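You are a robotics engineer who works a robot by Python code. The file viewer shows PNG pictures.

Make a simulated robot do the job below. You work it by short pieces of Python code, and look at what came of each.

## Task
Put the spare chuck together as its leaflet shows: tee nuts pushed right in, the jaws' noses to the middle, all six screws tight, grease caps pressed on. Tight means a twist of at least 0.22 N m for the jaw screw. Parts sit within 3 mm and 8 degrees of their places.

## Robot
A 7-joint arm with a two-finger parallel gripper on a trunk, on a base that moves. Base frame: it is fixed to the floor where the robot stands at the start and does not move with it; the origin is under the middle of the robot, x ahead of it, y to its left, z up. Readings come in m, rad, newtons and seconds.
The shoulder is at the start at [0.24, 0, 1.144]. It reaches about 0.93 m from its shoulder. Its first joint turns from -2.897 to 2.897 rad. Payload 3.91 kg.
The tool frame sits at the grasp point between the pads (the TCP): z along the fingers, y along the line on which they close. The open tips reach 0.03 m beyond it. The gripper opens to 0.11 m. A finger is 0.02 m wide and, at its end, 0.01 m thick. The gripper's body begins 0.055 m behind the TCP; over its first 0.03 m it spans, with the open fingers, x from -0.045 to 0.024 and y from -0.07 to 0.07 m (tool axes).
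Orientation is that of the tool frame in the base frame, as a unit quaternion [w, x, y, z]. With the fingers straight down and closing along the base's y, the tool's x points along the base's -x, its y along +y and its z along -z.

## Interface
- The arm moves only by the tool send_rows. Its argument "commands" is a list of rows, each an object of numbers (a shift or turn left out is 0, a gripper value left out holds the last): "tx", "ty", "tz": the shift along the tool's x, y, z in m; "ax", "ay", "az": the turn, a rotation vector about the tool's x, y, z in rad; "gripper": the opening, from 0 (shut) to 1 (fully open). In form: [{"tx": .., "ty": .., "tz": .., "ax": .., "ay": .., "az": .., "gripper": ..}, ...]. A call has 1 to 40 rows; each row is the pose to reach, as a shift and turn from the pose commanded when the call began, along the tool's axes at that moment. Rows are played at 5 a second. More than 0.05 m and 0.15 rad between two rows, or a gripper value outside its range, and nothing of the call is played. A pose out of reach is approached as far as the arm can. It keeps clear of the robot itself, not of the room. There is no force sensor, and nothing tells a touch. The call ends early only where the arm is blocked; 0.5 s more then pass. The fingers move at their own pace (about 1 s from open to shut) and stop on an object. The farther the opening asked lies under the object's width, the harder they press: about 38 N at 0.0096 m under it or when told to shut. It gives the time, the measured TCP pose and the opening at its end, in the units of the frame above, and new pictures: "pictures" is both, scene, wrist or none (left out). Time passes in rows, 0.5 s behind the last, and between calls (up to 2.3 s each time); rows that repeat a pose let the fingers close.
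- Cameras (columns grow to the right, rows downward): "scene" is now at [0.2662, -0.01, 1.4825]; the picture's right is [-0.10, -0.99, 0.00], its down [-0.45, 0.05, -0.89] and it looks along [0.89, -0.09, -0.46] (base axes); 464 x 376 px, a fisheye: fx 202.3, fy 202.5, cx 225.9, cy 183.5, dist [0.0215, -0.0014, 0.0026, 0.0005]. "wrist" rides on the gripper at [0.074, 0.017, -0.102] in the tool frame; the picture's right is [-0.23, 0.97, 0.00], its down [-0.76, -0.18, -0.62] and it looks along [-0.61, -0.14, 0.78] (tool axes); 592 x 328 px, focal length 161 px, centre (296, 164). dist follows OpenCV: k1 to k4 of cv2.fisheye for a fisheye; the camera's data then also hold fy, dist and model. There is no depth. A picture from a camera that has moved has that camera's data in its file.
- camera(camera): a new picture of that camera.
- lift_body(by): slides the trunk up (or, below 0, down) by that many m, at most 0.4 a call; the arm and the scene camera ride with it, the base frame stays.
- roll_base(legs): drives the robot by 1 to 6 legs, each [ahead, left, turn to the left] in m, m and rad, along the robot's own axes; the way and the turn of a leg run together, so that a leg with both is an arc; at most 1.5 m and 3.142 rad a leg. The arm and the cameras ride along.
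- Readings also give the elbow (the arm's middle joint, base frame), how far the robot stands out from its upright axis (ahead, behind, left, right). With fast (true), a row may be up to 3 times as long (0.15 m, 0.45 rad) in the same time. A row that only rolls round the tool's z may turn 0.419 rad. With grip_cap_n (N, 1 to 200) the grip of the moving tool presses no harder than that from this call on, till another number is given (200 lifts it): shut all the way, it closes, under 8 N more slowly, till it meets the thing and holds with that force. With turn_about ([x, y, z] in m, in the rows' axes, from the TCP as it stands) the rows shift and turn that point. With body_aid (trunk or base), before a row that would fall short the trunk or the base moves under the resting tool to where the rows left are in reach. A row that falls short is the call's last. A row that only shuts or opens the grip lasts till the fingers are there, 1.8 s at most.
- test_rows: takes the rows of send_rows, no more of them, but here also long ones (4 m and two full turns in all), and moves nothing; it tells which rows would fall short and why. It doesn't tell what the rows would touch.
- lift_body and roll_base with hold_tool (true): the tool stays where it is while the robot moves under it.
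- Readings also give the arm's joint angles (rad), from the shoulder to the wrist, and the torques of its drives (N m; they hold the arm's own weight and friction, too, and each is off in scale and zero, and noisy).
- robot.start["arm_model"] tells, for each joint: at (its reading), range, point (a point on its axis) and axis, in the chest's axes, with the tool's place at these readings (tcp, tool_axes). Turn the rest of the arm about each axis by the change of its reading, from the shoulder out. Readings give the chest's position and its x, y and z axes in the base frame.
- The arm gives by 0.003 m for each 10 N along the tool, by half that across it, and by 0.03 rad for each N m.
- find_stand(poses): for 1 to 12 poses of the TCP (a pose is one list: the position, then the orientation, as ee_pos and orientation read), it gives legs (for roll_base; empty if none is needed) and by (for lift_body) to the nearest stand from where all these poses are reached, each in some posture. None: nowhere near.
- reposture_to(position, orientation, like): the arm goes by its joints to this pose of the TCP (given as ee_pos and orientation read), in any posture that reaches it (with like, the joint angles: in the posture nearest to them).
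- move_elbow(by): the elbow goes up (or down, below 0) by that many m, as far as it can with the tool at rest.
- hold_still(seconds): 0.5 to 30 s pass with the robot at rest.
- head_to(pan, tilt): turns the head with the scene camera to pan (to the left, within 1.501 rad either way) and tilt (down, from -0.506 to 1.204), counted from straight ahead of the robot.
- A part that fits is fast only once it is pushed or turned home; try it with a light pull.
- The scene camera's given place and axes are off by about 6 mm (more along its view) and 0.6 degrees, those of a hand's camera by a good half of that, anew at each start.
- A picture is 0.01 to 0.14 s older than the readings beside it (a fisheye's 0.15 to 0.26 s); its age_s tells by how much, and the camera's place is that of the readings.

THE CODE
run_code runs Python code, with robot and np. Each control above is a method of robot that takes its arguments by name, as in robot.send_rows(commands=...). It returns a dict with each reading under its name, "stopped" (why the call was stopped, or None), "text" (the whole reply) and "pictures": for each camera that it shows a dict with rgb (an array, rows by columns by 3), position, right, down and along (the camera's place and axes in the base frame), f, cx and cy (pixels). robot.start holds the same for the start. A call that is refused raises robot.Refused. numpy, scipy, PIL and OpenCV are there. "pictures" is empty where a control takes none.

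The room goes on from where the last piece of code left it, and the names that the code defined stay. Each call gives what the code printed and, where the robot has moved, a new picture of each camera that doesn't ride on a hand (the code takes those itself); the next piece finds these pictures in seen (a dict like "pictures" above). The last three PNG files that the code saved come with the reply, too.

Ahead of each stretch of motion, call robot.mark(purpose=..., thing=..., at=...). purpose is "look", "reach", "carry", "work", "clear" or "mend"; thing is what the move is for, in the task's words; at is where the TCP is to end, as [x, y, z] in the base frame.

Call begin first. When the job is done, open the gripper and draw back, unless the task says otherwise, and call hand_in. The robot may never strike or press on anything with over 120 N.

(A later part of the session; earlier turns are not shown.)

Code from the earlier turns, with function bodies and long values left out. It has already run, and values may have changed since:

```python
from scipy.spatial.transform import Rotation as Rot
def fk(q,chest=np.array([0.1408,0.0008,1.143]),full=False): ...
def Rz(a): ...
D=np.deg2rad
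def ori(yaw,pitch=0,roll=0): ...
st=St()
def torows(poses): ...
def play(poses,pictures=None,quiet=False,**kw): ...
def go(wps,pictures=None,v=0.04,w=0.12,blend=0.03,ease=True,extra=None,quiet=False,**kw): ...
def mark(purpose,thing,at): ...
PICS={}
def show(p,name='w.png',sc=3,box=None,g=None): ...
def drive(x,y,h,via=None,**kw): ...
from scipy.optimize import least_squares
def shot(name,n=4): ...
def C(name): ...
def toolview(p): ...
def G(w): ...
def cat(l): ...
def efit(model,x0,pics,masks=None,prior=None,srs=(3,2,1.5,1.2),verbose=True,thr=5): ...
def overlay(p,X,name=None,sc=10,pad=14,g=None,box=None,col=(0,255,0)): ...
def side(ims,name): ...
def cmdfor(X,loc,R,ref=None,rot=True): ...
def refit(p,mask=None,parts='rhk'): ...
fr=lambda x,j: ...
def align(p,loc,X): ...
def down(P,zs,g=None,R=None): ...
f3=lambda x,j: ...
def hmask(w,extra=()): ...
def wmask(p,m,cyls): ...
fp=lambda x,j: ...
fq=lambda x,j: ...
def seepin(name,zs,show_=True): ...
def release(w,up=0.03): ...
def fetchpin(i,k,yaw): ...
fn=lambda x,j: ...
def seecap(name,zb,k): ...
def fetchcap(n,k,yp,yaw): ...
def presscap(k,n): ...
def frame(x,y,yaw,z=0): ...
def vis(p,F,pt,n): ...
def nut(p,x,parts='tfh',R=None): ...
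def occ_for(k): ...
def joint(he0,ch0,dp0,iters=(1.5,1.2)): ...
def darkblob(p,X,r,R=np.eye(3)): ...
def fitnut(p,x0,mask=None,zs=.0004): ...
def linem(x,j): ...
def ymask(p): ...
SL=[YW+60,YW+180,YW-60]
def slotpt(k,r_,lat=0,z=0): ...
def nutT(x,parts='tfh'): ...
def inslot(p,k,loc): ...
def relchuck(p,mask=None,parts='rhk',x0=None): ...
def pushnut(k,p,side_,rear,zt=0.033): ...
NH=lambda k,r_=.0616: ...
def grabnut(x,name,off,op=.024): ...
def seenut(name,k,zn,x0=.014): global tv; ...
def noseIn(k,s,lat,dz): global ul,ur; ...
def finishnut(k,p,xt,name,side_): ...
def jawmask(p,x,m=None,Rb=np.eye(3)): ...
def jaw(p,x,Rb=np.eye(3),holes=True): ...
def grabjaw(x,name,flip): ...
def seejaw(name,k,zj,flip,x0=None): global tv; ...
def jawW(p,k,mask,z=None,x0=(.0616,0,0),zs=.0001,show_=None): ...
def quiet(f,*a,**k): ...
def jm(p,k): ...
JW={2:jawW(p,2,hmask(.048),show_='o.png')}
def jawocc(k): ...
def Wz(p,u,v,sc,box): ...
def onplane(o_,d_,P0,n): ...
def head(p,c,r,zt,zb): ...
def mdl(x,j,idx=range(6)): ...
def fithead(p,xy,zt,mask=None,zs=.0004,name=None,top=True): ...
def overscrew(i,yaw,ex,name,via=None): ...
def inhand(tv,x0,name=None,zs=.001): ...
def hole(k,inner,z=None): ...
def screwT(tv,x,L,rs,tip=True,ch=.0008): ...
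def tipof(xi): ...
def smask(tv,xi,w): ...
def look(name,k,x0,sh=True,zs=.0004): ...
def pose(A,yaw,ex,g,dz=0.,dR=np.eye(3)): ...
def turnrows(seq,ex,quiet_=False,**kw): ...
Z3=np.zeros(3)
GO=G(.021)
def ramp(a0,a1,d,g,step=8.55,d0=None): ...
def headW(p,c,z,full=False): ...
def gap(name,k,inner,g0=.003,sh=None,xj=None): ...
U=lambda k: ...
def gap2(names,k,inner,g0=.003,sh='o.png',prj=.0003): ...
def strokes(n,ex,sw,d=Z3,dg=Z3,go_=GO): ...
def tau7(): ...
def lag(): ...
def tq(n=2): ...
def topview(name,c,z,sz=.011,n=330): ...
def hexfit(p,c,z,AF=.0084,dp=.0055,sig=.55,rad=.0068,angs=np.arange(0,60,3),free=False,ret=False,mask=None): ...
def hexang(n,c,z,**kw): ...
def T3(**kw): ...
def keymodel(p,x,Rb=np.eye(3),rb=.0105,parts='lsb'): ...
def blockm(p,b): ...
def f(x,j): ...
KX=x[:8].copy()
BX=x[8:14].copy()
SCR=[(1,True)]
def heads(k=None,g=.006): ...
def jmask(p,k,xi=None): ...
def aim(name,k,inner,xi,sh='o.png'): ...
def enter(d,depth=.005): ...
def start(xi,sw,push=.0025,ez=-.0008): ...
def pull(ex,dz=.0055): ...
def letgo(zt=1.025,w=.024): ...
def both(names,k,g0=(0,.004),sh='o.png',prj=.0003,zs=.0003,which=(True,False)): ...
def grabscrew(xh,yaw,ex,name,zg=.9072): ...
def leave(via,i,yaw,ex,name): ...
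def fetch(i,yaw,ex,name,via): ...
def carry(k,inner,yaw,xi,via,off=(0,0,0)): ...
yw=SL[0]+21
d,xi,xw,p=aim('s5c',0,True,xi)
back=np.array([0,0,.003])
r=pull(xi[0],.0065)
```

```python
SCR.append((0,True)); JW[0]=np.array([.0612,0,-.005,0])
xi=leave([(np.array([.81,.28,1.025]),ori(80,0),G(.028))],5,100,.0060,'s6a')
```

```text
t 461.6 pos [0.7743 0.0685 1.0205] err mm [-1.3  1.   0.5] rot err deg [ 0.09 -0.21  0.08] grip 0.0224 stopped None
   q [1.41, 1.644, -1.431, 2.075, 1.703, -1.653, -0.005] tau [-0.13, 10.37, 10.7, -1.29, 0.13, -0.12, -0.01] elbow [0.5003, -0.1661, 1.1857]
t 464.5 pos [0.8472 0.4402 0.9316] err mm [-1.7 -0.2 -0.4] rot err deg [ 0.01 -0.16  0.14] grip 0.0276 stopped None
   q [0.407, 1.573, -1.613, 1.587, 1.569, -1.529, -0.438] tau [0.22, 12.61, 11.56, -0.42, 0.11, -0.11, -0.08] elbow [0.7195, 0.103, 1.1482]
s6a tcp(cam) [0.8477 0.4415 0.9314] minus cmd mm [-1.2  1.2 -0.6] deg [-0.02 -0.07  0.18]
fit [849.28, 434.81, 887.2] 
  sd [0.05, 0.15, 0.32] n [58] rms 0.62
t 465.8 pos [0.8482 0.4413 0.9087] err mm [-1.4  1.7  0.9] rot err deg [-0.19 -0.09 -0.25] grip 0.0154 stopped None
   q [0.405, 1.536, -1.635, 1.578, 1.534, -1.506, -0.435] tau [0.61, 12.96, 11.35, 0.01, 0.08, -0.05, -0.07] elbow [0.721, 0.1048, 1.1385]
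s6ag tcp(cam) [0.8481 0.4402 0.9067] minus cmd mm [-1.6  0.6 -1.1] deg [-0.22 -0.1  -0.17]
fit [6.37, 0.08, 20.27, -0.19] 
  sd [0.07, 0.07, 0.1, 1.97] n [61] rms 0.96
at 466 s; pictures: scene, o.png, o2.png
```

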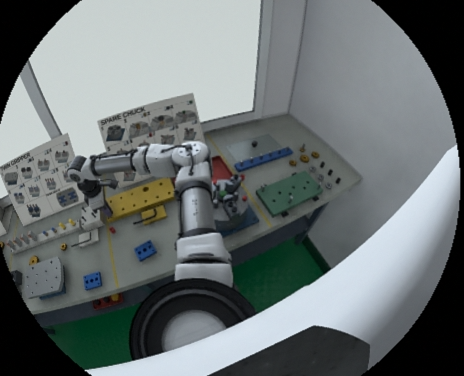

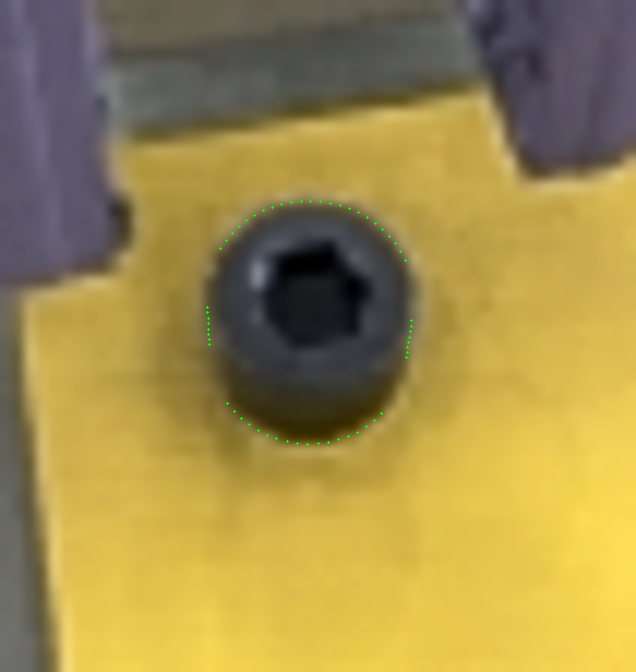

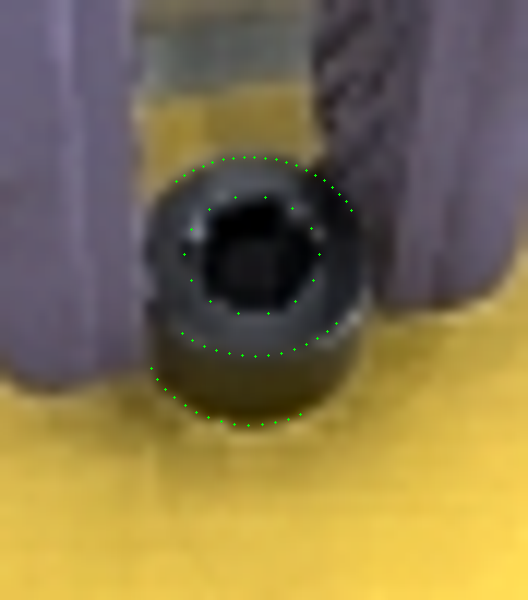

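```python
yw=SL[0]+50
carry(0,False,yw,xi,[(np.array([.83,.31,1.03]),ori(105,0),0.)],(-.0008,.0017,-.0008))
d,xi,xw,p=aim('s6c',0,False,xi)
```

```text
t 469.2 pos [0.778  0.0903 1.0161] err mm [ 0.6 -0.3 -1.2] rot err deg [ 0.31  0.08 -0.01] grip 0.0154 stopped None
   q [1.36, 1.665, -1.421, 2.073, 1.73, -1.656, -1.19] tau [0.48, 9.8, 10.6, -1.31, 0.01, 0.08, -0.04] elbow [0.516, -0.1574, 1.1856]
s6c tcp(cam) [0.7764 0.0917 1.0169] minus cmd mm [-1.   1.1 -0.4] deg [ 0.1   0.03 -0.13]
fit [61.39, 0.09, -1.7, 0.04] 
  sd [0.06, 0.05, 2.36, 0.1] n [63] rms 0.81
head in tool [ 6.4  0.1 20.2 -0.1] true-cmd [-1.5  1.  -1.5] hole-tip mm [ 0.73  0.86 -3.81]
at 469 s; pictures: scene, o.png
```

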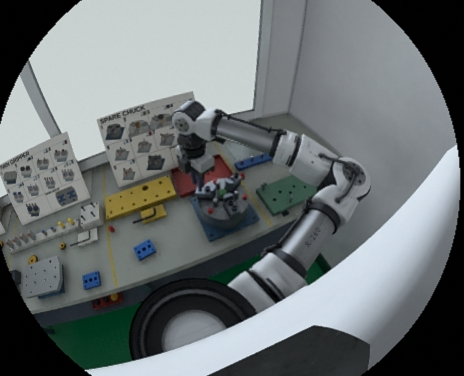

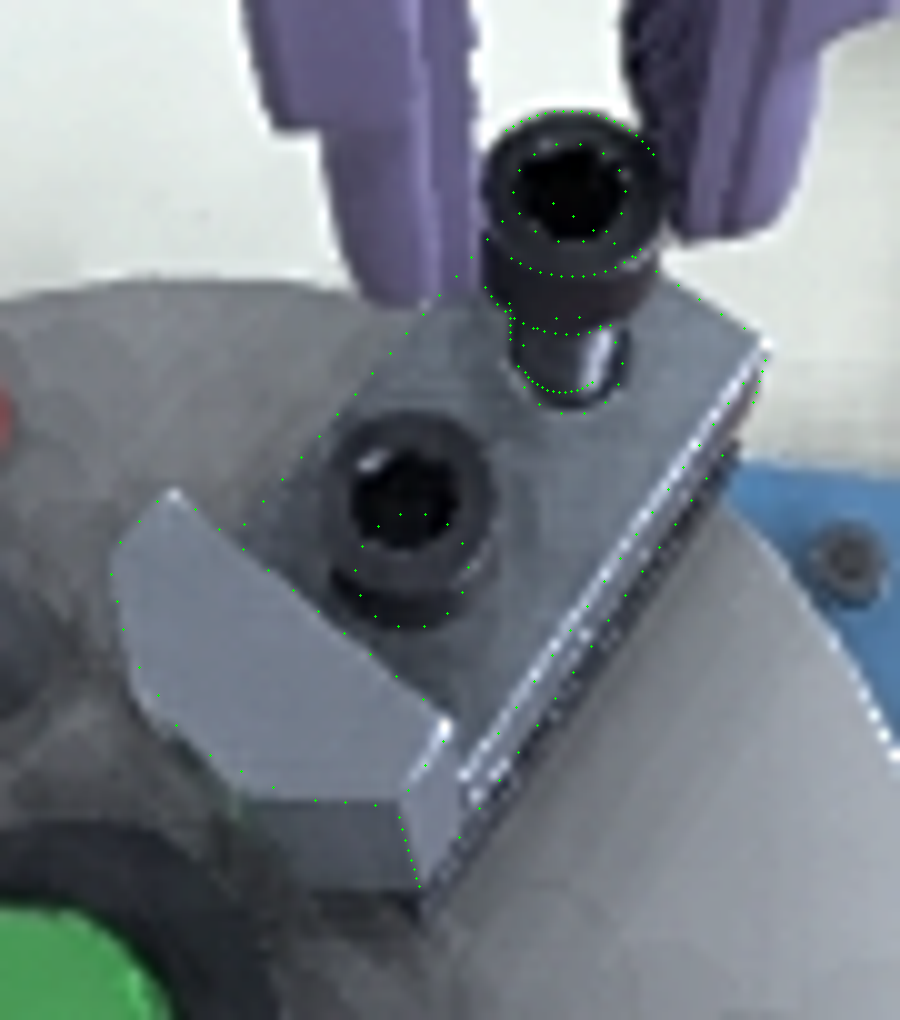

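```python
r=enter(d)
assert r['ee_pos'][2]-st.p[2]<.0015
r=start(xi,100,ez=-.0008)
p,x,xw=look('s6e',0,xi,zs=.00005)
r=pull(xi[0],.006)
```

```text
t 470.1 pos [0.7777 0.0911 1.0072] err mm [-0.5 -0.4 -1.3] rot err deg [ 0.28  0.23 -0.11] grip 0.0154 stopped None
   q [1.354, 1.653, -1.436, 2.075, 1.714, -1.648, -1.187] tau [0.95, 10.08, 10.77, -0.93, -0.03, 0.12, -0.08] elbow [0.516, -0.1556, 1.18]
t 473.5 pos [0.7865 0.0892 0.9942] err mm [-0.7  1.5 -0. ] rot err deg [-0.1  -0.13  0.03] grip 0.0153 stopped None
   q [1.351, 1.712, -1.518, 2.056, 1.717, -1.548, 0.534] tau [0.89, 10.11, 8.68, -1.69, -0.05, -0.28, -0.07] elbow [0.5199, -0.1561, 1.2027]
s6e tcp(cam) [0.7871 0.0898 0.9941] minus cmd mm [-0.1  2.1 -0.1] deg [-0.12 -0.18  0.05]
 tcp true [0.787  0.089  0.9947] -cmd [-0.2  1.3  0.4] head in tool [ 6.2 -0.2 20.2 -5.6] 
 head in slot [74.52 -1.46 42.94] gap under head 3.16 jaw [60.9 -0.1 -1.8  0.1]
t 473.9 pos [0.7864 0.0889 0.9946] err mm [-0.8  1.2 -5.6] rot err deg [ 0.15 -0.21  0.16] grip 0.0153 stopped None
   q [1.354, 1.712, -1.515, 2.059, 1.721, -1.548, 0.532] tau [2.83, 11.55, 14.28, -1.76, -0.27, -0.81, -0.06] elbow [0.5178, -0.1581, 1.1991]
rose mm 0.4 tau3 14.28
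at 474 s; pictures: scene, o.png
```

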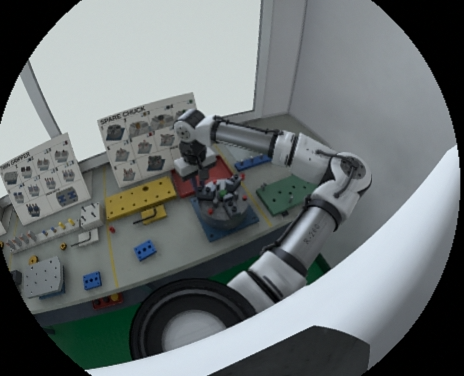

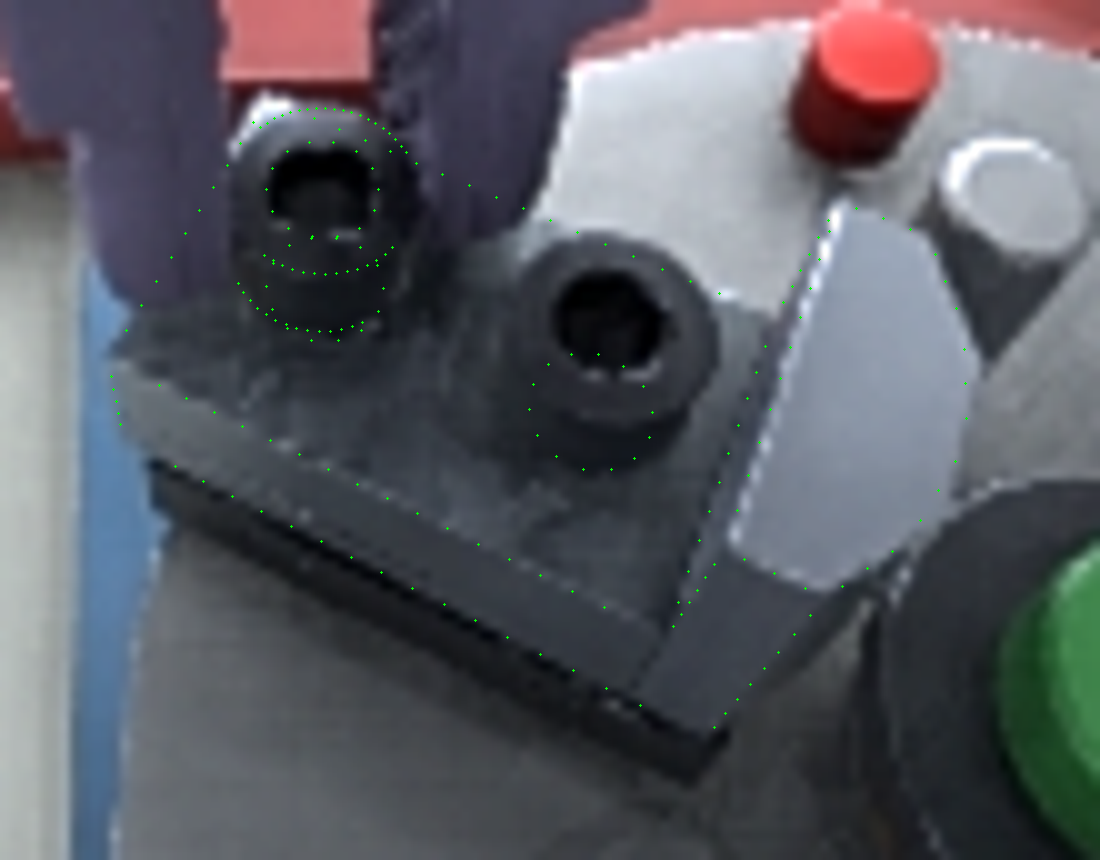

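```python
SCR.append((0,False))
am=robot.start['arm_model']; print(am)
print({k:st.r[k] for k in st.r if k not in('text','pictures')})
for n in('s2g','s2f'):
    p=quiet(refit,C(n),jmask(C(n),1)&hmask(PICS[n]['gw']),'rk')
    for r_,z in((.0517,.9712),(.0767,.9758)):
        c=quiet(efit,lambda x,j:headW(p,x,z),slotpt(1,r_)[:2],[p],[hmask(p['gw'])],prior=[.001,.001],srs=(2,1.5,1.2))
        print(n,r_,hexfit(p,c,z,AF=.00825,dp=.0055,sig=.48,angs=np.arange(0,60,6),rad=.0064,mask=hmask(p['gw']-.002)))
```

```text
{'at': [0.39043, 2.14833, -1.08053, 2.23105, 2.30977, -1.54741, 1.98025], 'range': [[-2.86234, 2.86234], [-1.15192, 2.16421], [-2.56563, 2.56563], [0.03491, 2.56563], [-2.86234, 2.86234], [-2.00713, 2.00713], [-3.00197, 3.00197]], 'point': [[0.1, 0.0, 0.1], [0.1, 0.0, 0.0], [0.1837, -0.0344, 0.059], [0.3824, -0.0825, 0.2105], [0.3602, 0.034, 0.2315], [0.2628, 0.2585, 0.2258], [0.2628, 0.2585, 0.1558]], 'axis': [[0.0, 0.0, -1.0], [-0.3805, -0.9248, 0.0], [0.7748, -0.3188, 0.546], [-0.6246, -0.2522, 0.7391], [-0.3979, 0.9171, -0.0233], [0.9174, 0.398, -0.0002], [-0.0002, 0.0, -1.0]], 'slides': [False, False, False, False, False, False, False], 'tcp': [0.2628, 0.2585, 0.0208], 'tool_axes': [[-1.0, 0.0002, 0.0002], [0.0002, 1.0, 0.0], [-0.0002, 0.0, -1.0]]}
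{'stopped': None, 'time': 473.9, 'ee_pos': [0.7864, 0.0889, 0.9946], 'orientation': [0.002, -0.152, 0.988, 0.001], 'grip_width': 0.0153, 'joint angles': [1.354, 1.712, -1.515, 2.059, 1.721, -1.548, 0.532], 'joint torques': [2.83, 11.55, 14.28, -1.76, -0.27, -0.81, -0.06], 'elbow': [0.5178, -0.1581, 1.1991], "joints allow a turn about the tool's z of": [2.443, -3.491], 'trunk travel left (down, up)': [-0.661, 0.022], 'robot x, y, heading': [0.1268, 0.1358, 0.122], 'stands out': [0.699, 0.34, 0.34, 0.412], 'chest position': [0.266, 0.1559, 1.1485], 'chest axes': [[0.9918, 0.1277, -0.0009], [-0.1277, 0.9918, 0.0], [0.0009, 0.0001, 1.0]], 'head pan, tilt': [-0.45, 0.848]}
s2g 0.0517 (np.float64(21.44360280504458), np.float64(0.04531667000918825), array([-0.0003,  0.0005]))
s2g 0.0767 (np.float64(39.17569863539224), np.float64(0.13786615036222272), array([ 0.0004, -0.0001]))
code137:29: RuntimeWarning: invalid value encountered in scalar divide
  return a,2*abs(zc)/cs.mean(),b.x
s2f 0.0517 (np.float64(30.0), np.float64(nan), array([0.0015, 0.0001]))
s2f 0.0767 (np.float64(35.38450744977379), np.float64(0.055733112569821136), array([0.0004, 0.0005]))
at 474 s; pictures: none, as the robot has not moved
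```

```python
RNG=np.array(am['range'])
def chestof(bx,by,h,z=1.14): return np.r_[np.array([bx,by])+Rz(h)[:2,:2]@[.1406,.003],z],Rz(h+.006)
def fkw(q,ch):
    p,R,pts,ax=fk(q,np.zeros(3),True); return ch[0]+ch[1]@p,ch[1]@R,ch[0]+pts@ch[1].T
def ik(P,R,ch,q0,w=.02):
    def res(q):
        p,Rq,_=fkw(q,ch); return np.r_[(p-P)*10,Rot.from_matrix(Rq@R.T).as_rotvec()*2,(q-q0)*w]
    q=np.clip(q0,RNG[:,0]+.06,RNG[:,1]-.06)
    s=least_squares(res,q,bounds=(RNG[:,0]+.05,RNG[:,1]-.05)); p,Rq,pts=fkw(s.x,ch)
    return s.x,np.linalg.norm(p-P)+np.linalg.norm(Rot.from_matrix(Rq@R.T).as_rotvec())*.1,pts
# key frame in the tool for the leaning grasp
RKT=np.array([[0,-np.cos(D(30)),np.sin(D(30))],[-1,0,0],[0,-np.sin(D(30)),-np.cos(D(30))]]).T   # columns: short, long, normal in the tool frame
print(np.linalg.det(RKT))
GY=.074; KT=np.array([GY,0,.024])
def toolfor(K,Rk,kt=None,rkt=None):
    kt=KT if kt is None else kt; rkt=RKT if rkt is None else rkt
    R=Rk@rkt.T; return np.array(K)-R@kt,R
def keyup(az): 
    "short leg down, long leg toward azimuth az"
    l=Rz(D(az))@[1.,0,0]; s=np.array([0,0,-1.]); return np.stack([s,l,np.cross(s,l)],1)
K0=np.r_[KX[:2],.868]; RK0=Rz(KX[3])
P1,R1=toolfor(K0,RK0); print(P1,R1[:,2])
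qn=np.array(st.r['joint angles'])
for b in[(.127,.136,.122),(0.,.12,.122),(-.08,.11,.122),(-.03,.25,.122),(-.08,0.,.122)]:
    ch=chestof(*b); q1,e,pts=ik(P1,R1,ch,qn); print(b,'\n pick',np.round(q1,2),round(e,4),'elbow',pts[3])
    for az in(-112,-82,-52):
        P2,R2=toolfor(np.r_[slotpt(1,.0517)[:2],.997],keyup(az))
        best=[]
        for q5 in(-1.5,0,1.5,2.7):
          for q6 in(-1,1):
            for q7 in(-2,0,2):
                q0=q1.copy(); q0[4:]=q5,q6,q7; q,e,pts=ik(P2,R2,ch,q0,.01)
                if e<.002: best.append((np.abs(q-q1).sum(),q,pts[3]))
        best.sort(key=lambda t:t[0])
        print('  az',az,[(np.round(q,2).tolist(),np.round(el,2).tolist()) for _,q,el in best[:2]])
```

```text
1.0
[0.7739 0.3299 0.8888] [ 0.4958  0.0646 -0.866 ]
(0.127, 0.136, 0.122) 
 pick [ 0.8   1.69 -1.86  2.33  0.91 -1.3   0.11] 0.0 elbow [ 0.6663 -0.0294  1.1713]
  az -112 []
  az -82 [([2.42, 1.53, -1.66, 2.49, 1.38, -0.51, 1.69], [0.15, -0.12, 1.12]), ([2.42, 1.53, -1.66, 2.49, 1.38, -0.51, 1.68], [0.15, -0.12, 1.12])]
  az -52 [([2.18, 1.63, -1.69, 2.15, 2.42, -0.66, 0.52], [0.23, -0.17, 1.16]), ([2.19, 1.47, -1.59, 2.15, 2.2, -0.79, 0.69], [0.23, -0.16, 1.1])]
(0.0, 0.12, 0.122) 
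 pick [ 0.7   1.67 -1.84  1.92  1.04 -1.15 -0.17] 0.0 elbow [ 0.5593 -0.0119  1.1669]
  az -112 []
  az -82 [([1.91, 0.87, -1.29, 2.27, 1.03, -1.15, 1.66], [0.21, -0.13, 0.92]), ([1.99, 1.37, -1.57, 2.27, 1.07, -0.7, 1.98], [0.17, -0.2, 1.07])]
  az -52 [([1.81, 1.65, -1.7, 1.9, 2.4, -0.56, 0.63], [0.23, -0.21, 1.17]), ([1.8, 1.7, -1.74, 1.9, 2.49, -0.53, 0.56], [0.24, -0.21, 1.18])]
(-0.08, 0.11, 0.122) 
 pick [ 0.59  1.64 -1.83  1.62  1.13 -1.07 -0.36] 0.0 elbow [0.496  0.0141 1.157 ]
  az -112 [([1.51, 2.11, -1.95, 2.31, 0.45, -0.95, -2.72], [0.25, -0.16, 1.32]), ([1.51, 2.11, -1.95, 2.31, 0.45, -0.95, -2.72], [0.25, -0.16, 1.32])]
  az -82 [([1.75, 1.39, -1.54, 2.08, 1.01, -0.7, 2.06], [0.18, -0.21, 1.08]), ([1.75, 1.41, -1.56, 2.08, 1.0, -0.68, 2.08], [0.18, -0.21, 1.08])]
  az -52 [([1.59, 1.65, -1.71, 1.68, 2.41, -0.56, 0.64], [0.23, -0.21, 1.16]), ([1.58, 1.67, -1.73, 1.68, 2.46, -0.55, 0.6], [0.23, -0.21, 1.17])]
(-0.03, 0.25, 0.122) 
 pick [ 0.98  1.68 -1.84  1.92  1.09 -1.   -0.44] 0.0 elbow [0.4702 0.0349 1.1692]
  az -112 [([1.89, 2.02, -1.92, 2.21, 0.37, -0.6, -2.95], [0.18, -0.05, 1.29]), ([1.85, 2.11, -1.98, 2.21, 0.29, -0.57, -2.8], [0.19, -0.03, 1.31])]
  az -82 [([1.9, 1.11, -1.29, 1.88, 1.38, -0.92, 1.37], [0.18, -0.04, 0.99]), ([1.95, 1.42, -1.53, 1.88, 1.58, -0.61, 1.41], [0.15, -0.07, 1.09])]
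  az -52 [([1.69, 1.72, -1.82, 1.42, 2.81, -0.83, 0.19], [0.25, -0.07, 1.18]), ([1.69, 1.72, -1.82, 1.42, 2.81, -0.83, 0.19], [0.25, -0.07, 1.18])]
(-0.08, 0.0, 0.122) 
 pick [ 0.31  1.62 -1.83  1.42  1.15 -1.12 -0.3 ] 0.0 elbow [0.5185 0.0001 1.1501]
  az -112 [([1.24, 2.11, -1.93, 2.38, 0.58, -1.23, -2.61], [0.33, -0.23, 1.32]), ([1.24, 2.11, -1.93, 2.38, 0.58, -1.23, -2.61], [0.33, -0.23, 1.32])]
  az -82 [([1.58, 1.27, -1.51, 2.24, 0.71, -0.96, 2.33], [0.23, -0.31, 1.04]), ([1.58, 1.29, -1.52, 2.24, 0.71, -0.95, 2.35], [0.23, -0.31, 1.04])]
  az -52 [([1.43, 1.02, -1.21, 1.9, 1.39, -1.03, 1.28], [0.27, -0.26, 0.96]), ([1.51, 1.34, -1.48, 1.9, 1.61, -0.7, 1.31], [0.26, -0.31, 1.06])]
at 474 s; pictures: none, as the robot has not moved
```

```python
ch=chestof(0,.2,.122); q1,e,pts=ik(P1,R1,ch,qn); print(np.round(q1,2),e)
for az in(-95,-82,-68,-52):
    P2,R2=toolfor(np.r_[slotpt(1,.0517)[:2],.997],keyup(az)); q=q1.copy()
    for t in np.linspace(0,1,21)[1:]:
        Rt=R1@Rot.from_rotvec(t*Rot.from_matrix(R1.T@R2).as_rotvec()).as_matrix()
        q,e,pts=ik(P1+(P2-P1)*t+[0,0,.1*np.sin(np.pi*t)],Rt,ch,q,.02)
    print(az,np.round(q,2),round(e,4),pts[3],np.round(np.rad2deg(Rot.from_matrix(R1.T@R2).as_rotvec())))
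show(C('s4c'),'w.png'); show(C('s3c'),'w2.png',sc=2)
```

```text
[ 0.9   1.68 -1.84  2.    1.03 -1.08 -0.28] 2.2424935744025025e-05
-95 [ 1.96  2.05 -1.93  2.23  0.19 -0.3  -2.95] 0.0 [ 0.1874 -0.0901  1.2947] [ -13.   44. -165.]
-82 [ 2.01  1.14 -1.39  2.08  1.3  -0.88  1.53] 0.0 [ 0.1713 -0.0918  0.9953] [ -1. -46. 173.]
-68 [ 1.94  1.3  -1.45  1.9   1.77 -0.79  1.1 ] 0.0 [ 0.1879 -0.1136  1.049 ] [-15. -44. 163.]
-52 [ 1.81  1.34 -1.43  1.68  2.1  -0.96  0.68] 0.0 [ 0.234  -0.1205  1.0624] [-30. -40. 150.]
at 474 s; pictures: w.png, w2.png
```

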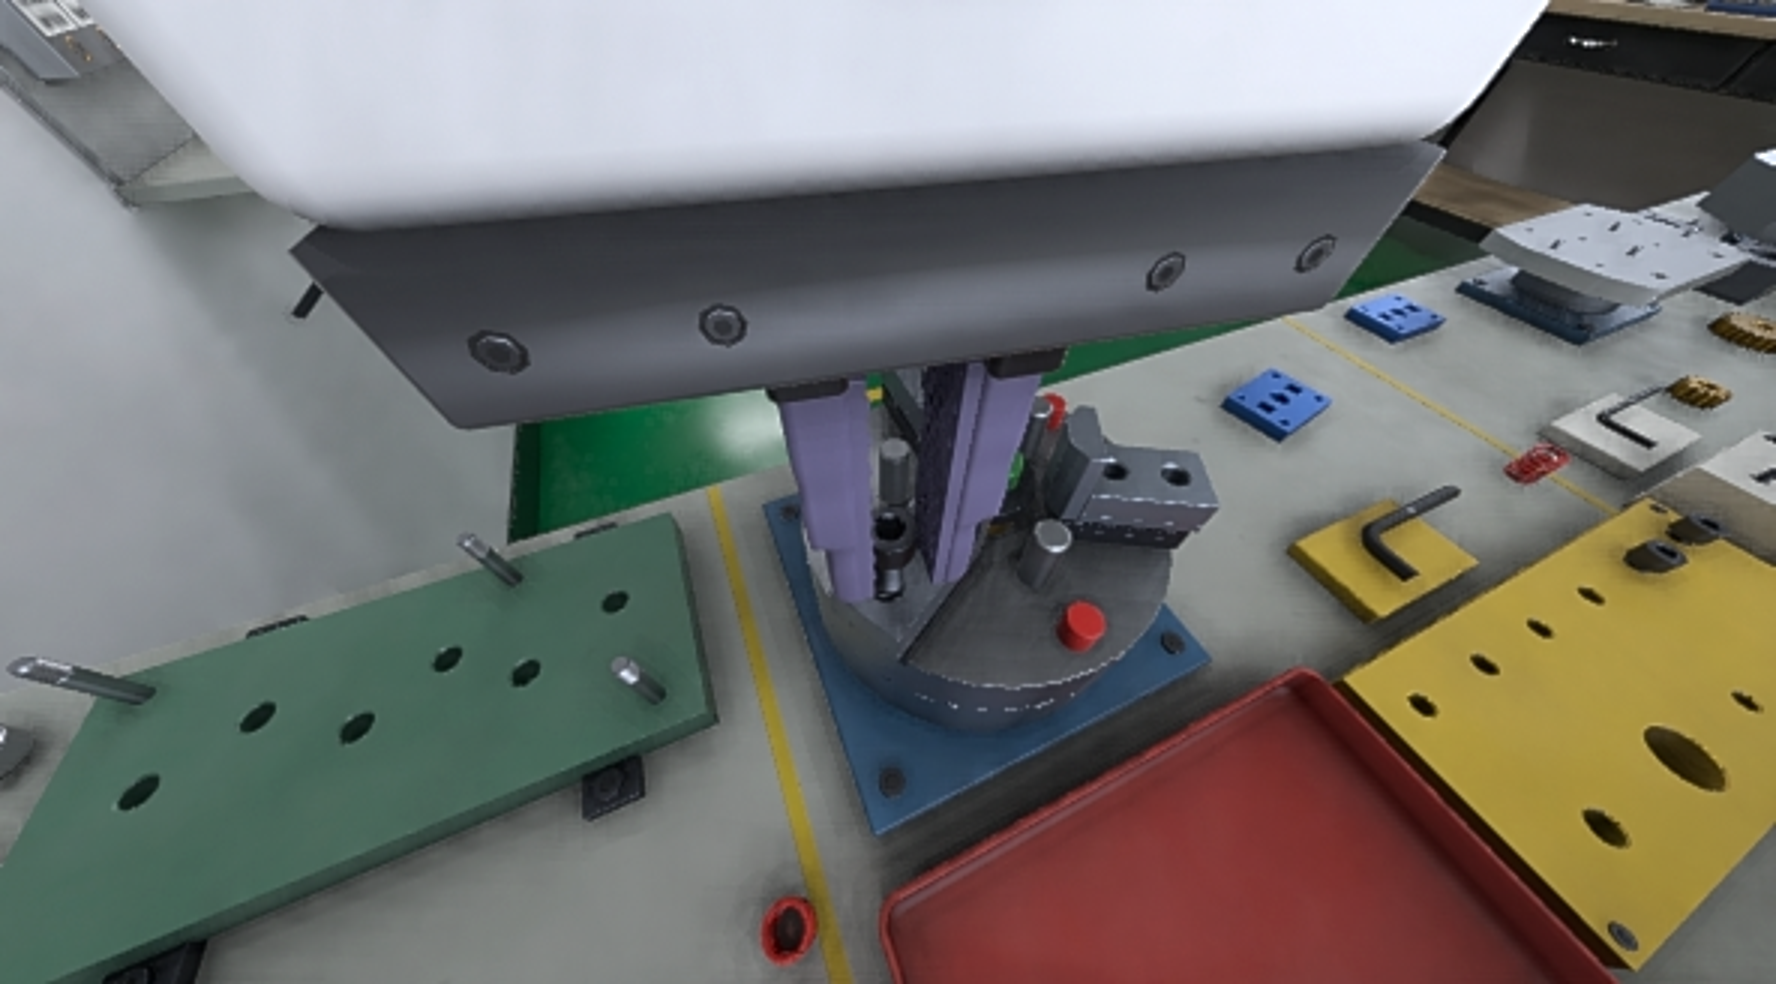

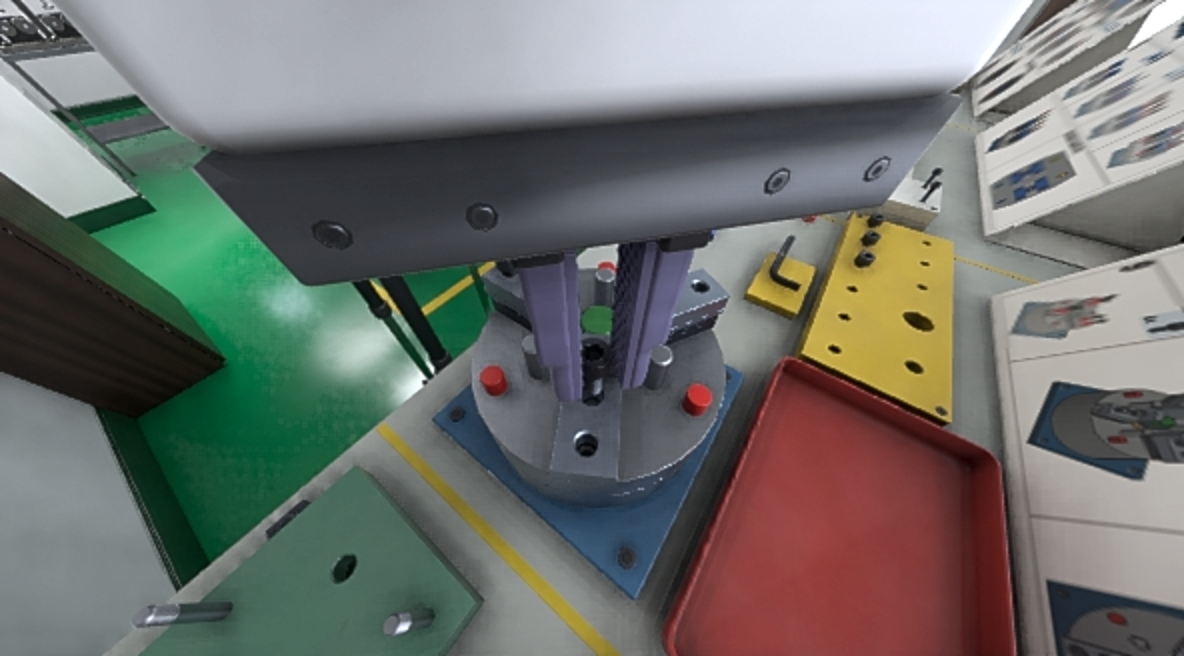

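```python
P=st.p.copy(); mark('clear','screw',np.r_[P[:2],1.045])
play([(P,st.R,G(.023))]+down(P,[P[2]+.007,P[2]+.025,1.045],G(.023)))
pa=shot('s6f')
mark('reach','hex key',P1)
SID=6; r=drive(0.,0.2,0.122)
Ph=P1-.03*R1[:,2]
def slerp(Ra,Rb,t): return Ra@Rot.from_rotvec(t*Rot.from_matrix(Ra.T@Rb).as_rotvec()).as_matrix()
P2,R2=toolfor(np.r_[slotpt(1,.0517)[:2],.997],keyup(-75))
wp1=[(P1-.075*R1[:,2]+[0,0,.015],slerp(st.R,R1,.9),G(.016)),(Ph,R1,G(.016),.025)]
Rm=slerp(R1,R2,.5); print(Rm)
wp2=[(P1,R1,0.),(P1+[-.01,0,.06],R1,0.),(np.array([.70,.16,1.09]),Rm,0.),(P2+[0,0,.05],R2,0.),(P2,R2,0.)]
def testw(wps):
    "test with few long rows"
    poses=[(w[0],w[1],w[2]) for w in wps]; r=robot.test_rows(commands=torows(poses)); print(r['text']); return r
testw(wp1+wp2)
```

```text
t 475.6 pos [0.7857 0.0888 1.0447] err mm [-1.5  1.1 -0.3] rot err deg [ 0.17 -0.32  0.03] grip 0.0234 stopped None
   q [1.356, 1.777, -1.419, 2.028, 1.82, -1.607, 0.517] tau [-0.29, 9.95, 10.12, -2.03, 0.07, 0.0, -0.08] elbow [0.5165, -0.1503, 1.2244]
s6f tcp(cam) [0.7867 0.0884 1.0446] minus cmd mm [-0.5  0.7 -0.4] deg [ 0.16 -0.34  0.03]
time: 477.2
ee_pos: [0.6578, 0.1531, 1.0449]
orientation: [0.003, -0.151, 0.989, 0.001]
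grip_width: 0.0234
joint angles: [1.358, 1.777, -1.419, 2.028, 1.82, -1.607, 0.517]
joint torques: [0.28, 9.9, 10.46, -1.73, 0.06, 0.03, -0.02]
elbow: [0.3896, -0.0877, 1.2281]
trunk travel left (down, up): [-0.661, 0.021]
robot x, y, heading: [0.0012, 0.2021, 0.126]
stands out: [0.698, 0.34, 0.34, 0.408]
chest position: [0.138, 0.219, 1.1465]
chest axes: [[0.9918, 0.1276, 0.0003], [-0.1276, 0.9918, -0.0002], [-0.0004, 0.0002, 1.0]]
head pan, tilt: [-0.45, 0.848]
[[-0.7246 -0.359   0.5884]
 [-0.1436  0.9136  0.3805]
 [-0.6741  0.1912 -0.7135]]
every row is in reach
at 477 s; pictures: scene
```

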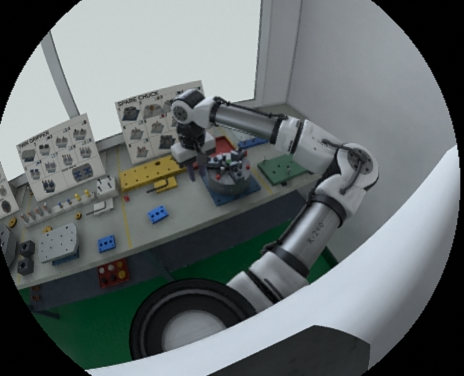

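```python
go(wp1,blend=.03)
p=shot('y0'); m=hmask(p['gw'])
def f(x,j): return cat([keymodel(p,np.r_[x[:4],KX[4:]]),blockm(p,np.r_[BX[:3]+x[4:7],BX[3:]])])
x=efit(f,np.r_[K0,KX[3],0,0,0],[p],[m],prior=[.002,.002,.001,.01,.002,.002,.001],srs=(4,3,2,1.5,1.2))
overlay(p,f(x,0)[0],'o.png',sc=5,pad=20); show(p,'w.png')
```

```text
t 481.3 pos [0.7593 0.3273 0.9148] err mm [ 0.3 -0.7  0. ] rot err deg [0.2  0.03 0.27] grip 0.0161 stopped None
   q [0.946, 1.649, -1.772, 2.053, 1.038, -1.148, -0.309] tau [0.32, 10.84, 11.14, -0.5, -0.33, 0.32, -0.09] elbow [0.5066, -0.0089, 1.1725]
y0 tcp(cam) [0.7593 0.3274 0.9152] minus cmd mm [ 0.3 -0.6  0.5] deg [ 0.15 -0.06  0.22]
fit [793.3, 257.54, 868.68, 131.23, -1.69, -0.75, -0.19] 
  sd [0.38, 0.06, 0.46, 1.95, 0.08, 0.12, 0.13] n [109] rms 0.76
at 481 s; pictures: scene, o.png, w.png
```

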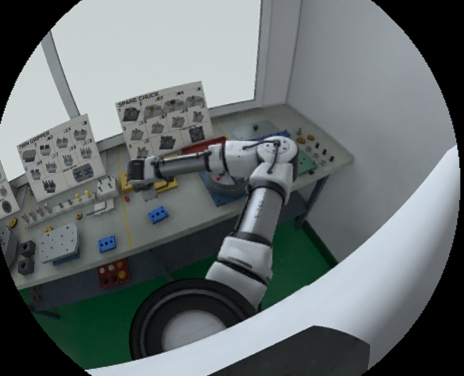

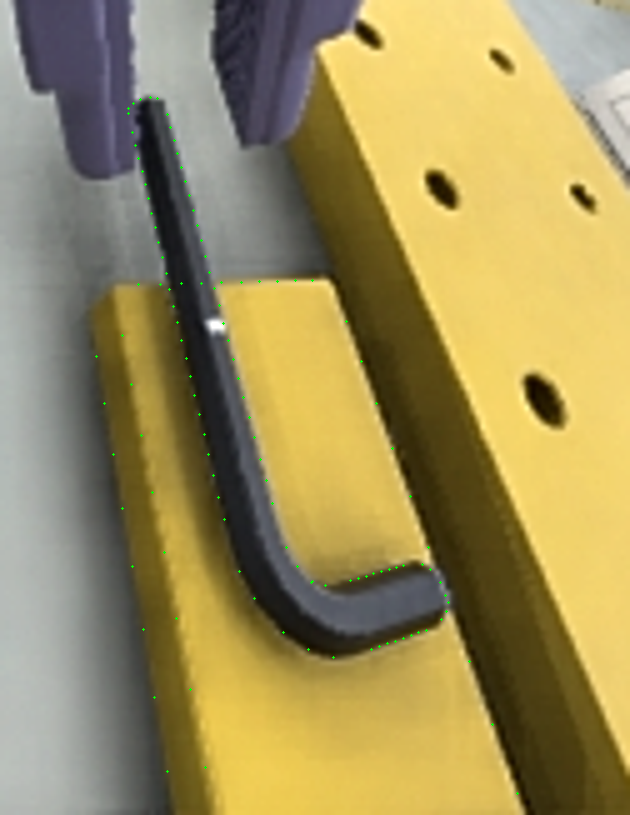

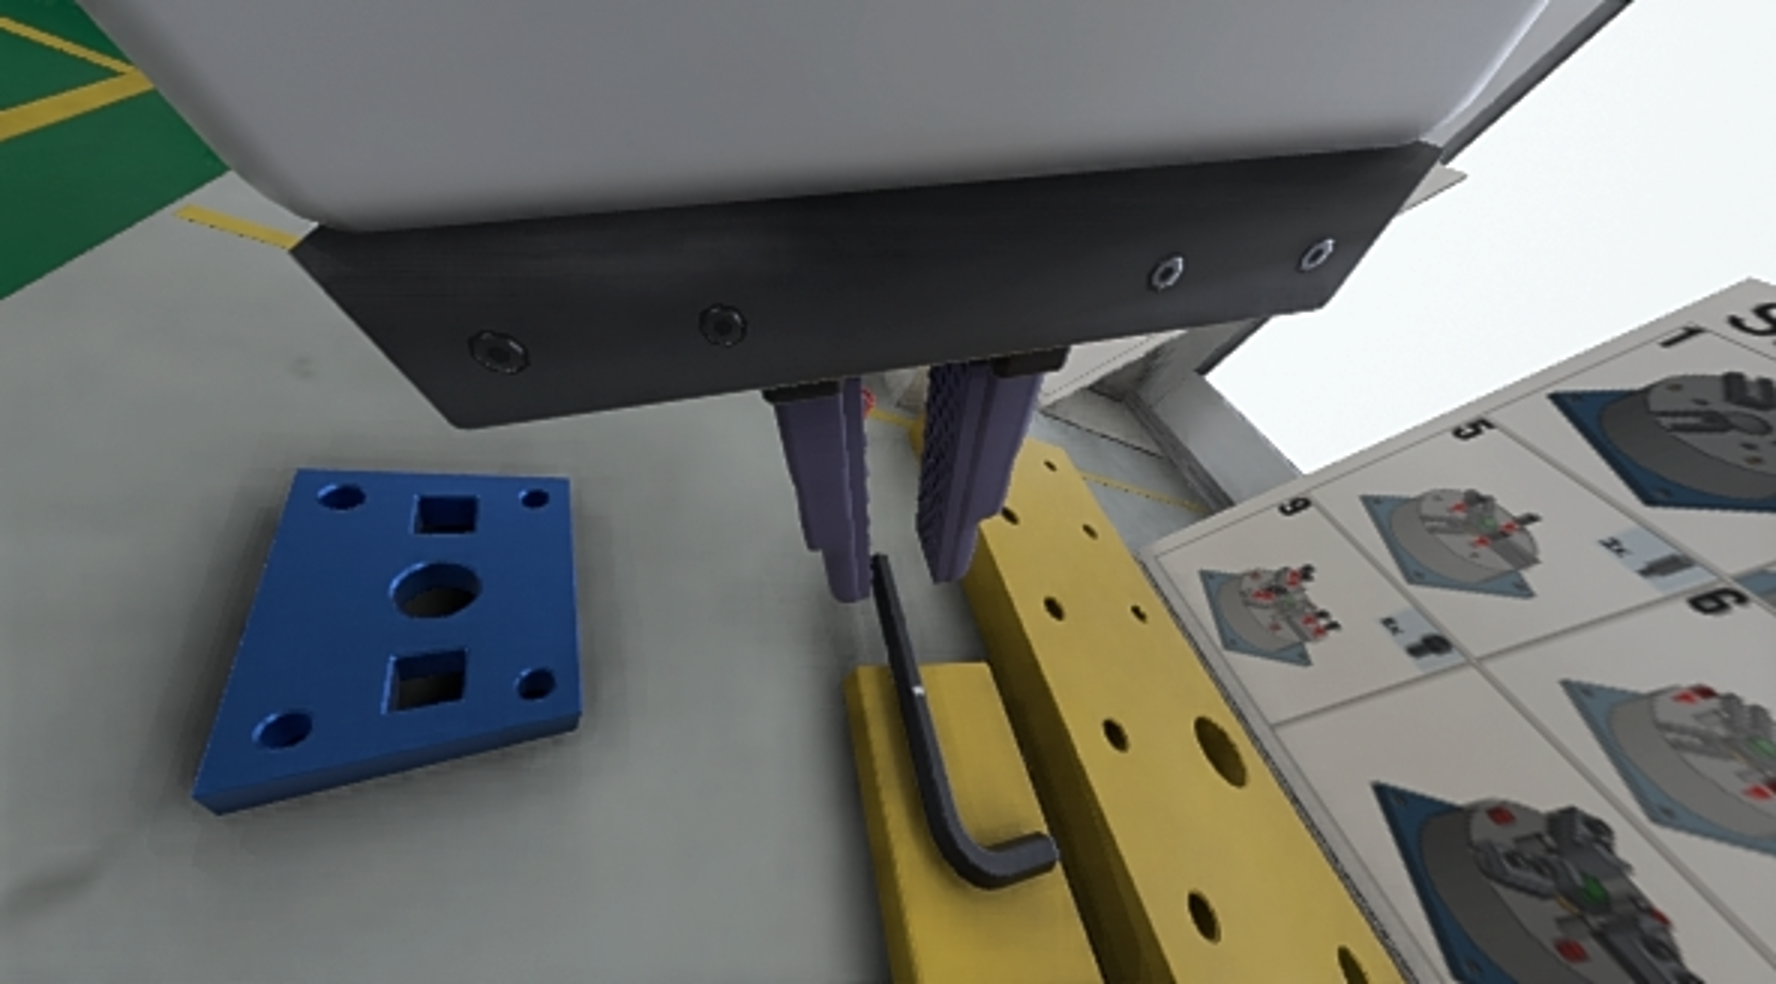

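```python
x=efit(f,np.r_[K0,KX[3],0,0,0],[p],[m],prior=[.003,.003,.0001,.01,.002,.002,.001],srs=(4,3,2,1.5,1.2))
K0=x[:3].copy(); RK0=Rz(x[3]); KT=np.array([.073,.0002,.024])
P1,R1=toolfor(K0,RK0); Pc,Rc=cmdfor(P1,[0,0,0],R1,PICS['y0']); dd=R1[:,2]
r=play([(Pc-s*dd,Rc,G(.0135)) for s in(.018,.009,.003,0)])
p=shot('y1'); m=hmask(p['gw'])
x=efit(f,np.r_[K0,KX[3],0,0,0],[p],[m],prior=[.003,.003,.0001,.01,.002,.002,.001],srs=(4,3,2,1.5,1.2))
Kt=p['R'].T@(x[:3]-p['tcp']); Rt=p['R'].T@Rz(x[3]); print('corner in tool',Kt*1e3,'at the pads',(Kt+Rt[:,1]*Kt[0])*1e3)
overlay(p,f(x,0)[0],'o.png',sc=5,pad=20);
```

```text
fit [793.76, 257.56, 868.02, 131.09, -1.69, -0.75, -0.19] 
  sd [0.12, 0.05, 0.1, 1.95, 0.08, 0.12, 0.13] n [109] rms 0.77
t 482.4 pos [0.7736 0.3283 0.8872] err mm [ 1.4 -0.7 -1.2] rot err deg [0.09 0.14 0.08] grip 0.0134 stopped None
   q [0.915, 1.604, -1.815, 1.99, 0.993, -1.126, -0.318] tau [0.27, 10.86, 11.17, -0.03, -0.5, 0.36, -0.03] elbow [0.5143, 0.0007, 1.1544]
y1 tcp(cam) [0.7731 0.3292 0.8877] minus cmd mm [ 0.9  0.2 -0.7] deg [ 0.02 -0.    0.07]
fit [794.18, 257.78, 868.05, 131.72, -1.16, -0.6, -0.27] 
  sd [0.13, 0.05, 0.09, 2.34, 0.06, 0.11, 0.11] n [96] rms 0.9
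corner in tool [73.5251 -0.304  23.0587] at the pads [ 0.0006 -0.1696 22.8043]
at 482 s; pictures: scene, o.png
```

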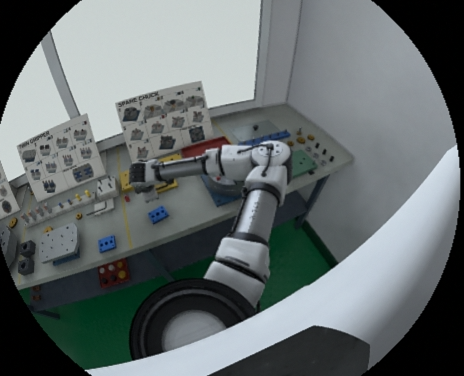

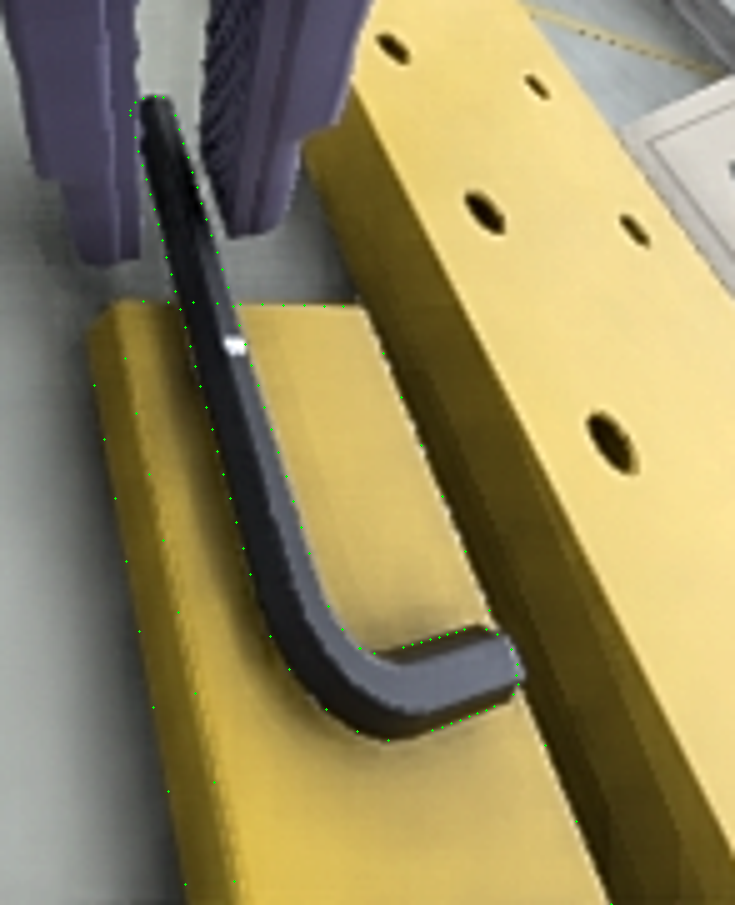

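```python
K0=x[:3].copy(); RK0=Rz(x[3]); PK_cmd=(st.p.copy(),st.R.copy())
r=play([(st.p,st.R,0.)])
assert .005<r['grip_width']<.0095
pg=shot('y2')
mark('carry','hex key',P2)
P=st.p.copy(); r=play([(P+[-.001*i,0,z],st.R,0.) for i,z in enumerate((.004,.014,.032,.05))])
def keyT(tv,x0,R0,mask,prior=(.002,.0005,.002,.05,.02,.01),sh='o.png',sc=5,parts='lsb'):
    "key in the tool frame: corner and a small turn about tool axes (x = about the long leg)"
    f=lambda x,j:keymodel(tv,np.r_[x[:3],0,KX[4:]],Rot.from_rotvec(x[3:6]).as_matrix()@R0,parts=parts)
    x=efit(f,np.r_[x0,0,0,0],[tv],[mask],prior=prior,srs=(3,2,1.5,1.2))
    if sh: overlay(tv,f(x,0)[0],sh,sc=sc,pad=14)
    R=Rot.from_rotvec(x[3:6]).as_matrix()@R0; print('tip in tool',np.round((x[:3]+R[:,0]*KX[5])*1e3,2),'turn deg',np.round(np.rad2deg(x[3:6]),2))
    return x[:3],R
p=shot('y3'); tv=toolview(p)
kt,rkt=keyT(toolview(pg),Kt,RKT,hmask(.009),sh='o2.png')
kt,rkt=keyT(tv,Kt,RKT,hmask(.009))
```

```text
t 483.2 pos [0.7736 0.3283 0.8874] err mm [ 1.4 -0.7 -1. ] rot err deg [0.2  0.04 0.03] grip 0.0068 stopped None
   q [0.915, 1.604, -1.813, 1.991, 0.993, -1.126, -0.318] tau [0.33, 10.82, 10.98, -0.11, -0.35, 0.22, -0.04] elbow [0.5143, 0.0007, 1.1544]
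y2 tcp(cam) [0.7731 0.3292 0.8879] minus cmd mm [ 1.   0.3 -0.6] deg [ 0.04 -0.03  0.07]
t 484.5 pos [0.7698 0.3279 0.9372] err mm [ 0.6 -1.1 -1.2] rot err deg [0.09 0.14 0.08] grip 0.0068 stopped None
   q [0.934, 1.679, -1.726, 2.025, 1.105, -1.169, -0.344] tau [0.02, 11.08, 11.46, -0.91, -0.33, 0.33, -0.09] elbow [0.5107, -0.002, 1.1824]
y3 tcp(cam) [0.7692 0.3301 0.9381] minus cmd mm [ 0.1  1.1 -0.3] deg [0.01 0.1  0.09]
fit [73.61, -0.28, 23.29, 32.56, -11.83, -3.42] 
  sd [0.11, 0.14, 0.6, 7.09, 7.54, 2.78] n [59] rms 0.77
tip in tool [ 73.34 -27.75  37.98] turn deg [ 1.87 -0.68 -0.2 ]
fit [73.39, 0.38, 18.28, -44.29, -2.9, -0.76] 
  sd [0.1, 0.12, 0.53, 6.25, 6.11, 2.55] n [58] rms 0.62
tip in tool [ 73.33 -25.88  35.03] turn deg [-2.54 -0.17 -0.04]
at 484 s; pictures: scene, o2.png, o.png
```

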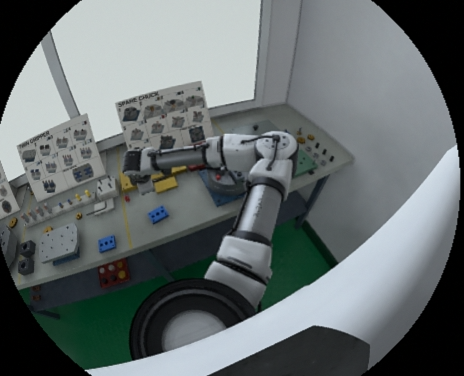

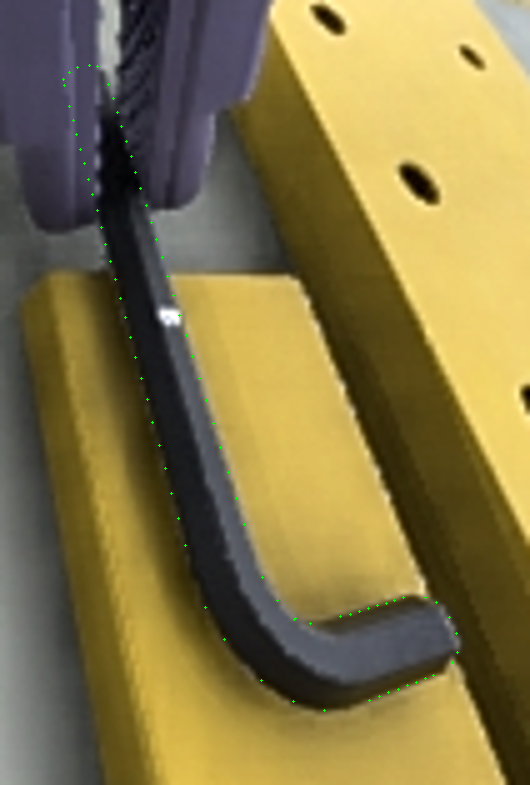

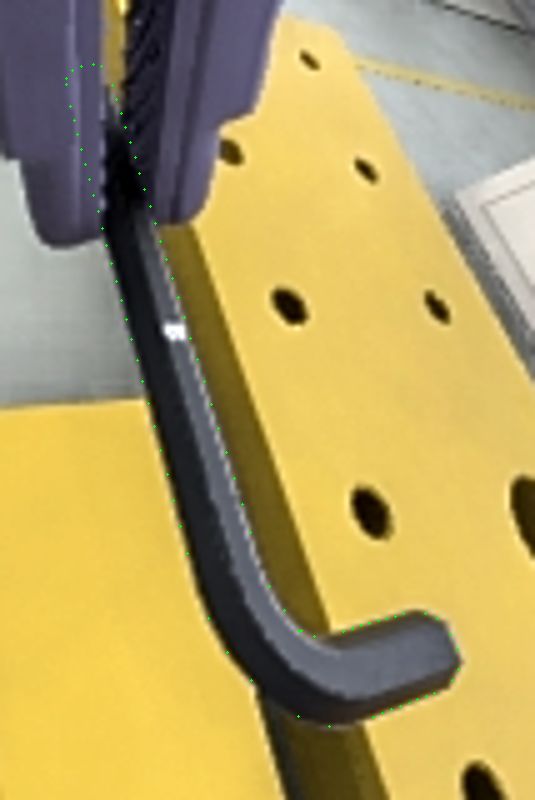

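```python
box=(235,15,320,160)
side([overlay(toolview(C(n)),np.array([Kt]),None,sc=8,box=box) for n in('y2','y3')],'o2.png')
for n in('y2','y3'):
    tv=toolview(C(n))
    f=lambda x,j:keymodel(tv,np.r_[x[:3],0,KX[4],x[6:9]],Rot.from_rotvec(x[3:6]).as_matrix()@RKT)
    x=efit(f,np.r_[Kt[:2],.023,0,0,0,KX[5:]],[tv],[hmask(.009)],prior=[.002,.0005,.0001,.005,.002,.01,.002,.0005,.002],srs=(3,2,1.5,1.2))
    R=Rot.from_rotvec(x[3:6]).as_matrix()@RKT; print('tip',(x[:3]+R[:,0]*x[6])*1e3)
overlay(tv,f(x,0)[0],'o.png',sc=16,box=(235,15,300,70));
```

```text
fit [73.55, -0.44, 23.0, 4.41, 0.4, -7.38, 31.62, 7.44, 12.18] 
  sd [0.06, 0.1, 0.1, 4.8, 1.98, 2.7, 0.28, 0.04, 0.23] n [60] rms 0.73
tip [ 73.3523 -27.8968  38.6901]
fit [73.42, -0.36, 23.0, -2.88, -0.22, 0.47, 30.83, 7.8, 13.31] 
  sd [0.06, 0.09, 0.1, 4.76, 1.97, 2.55, 0.26, 0.04, 0.26] n [58] rms 0.5
tip [ 73.43   -27.0212  38.4917]
at 484 s; pictures: o2.png, o.png
```

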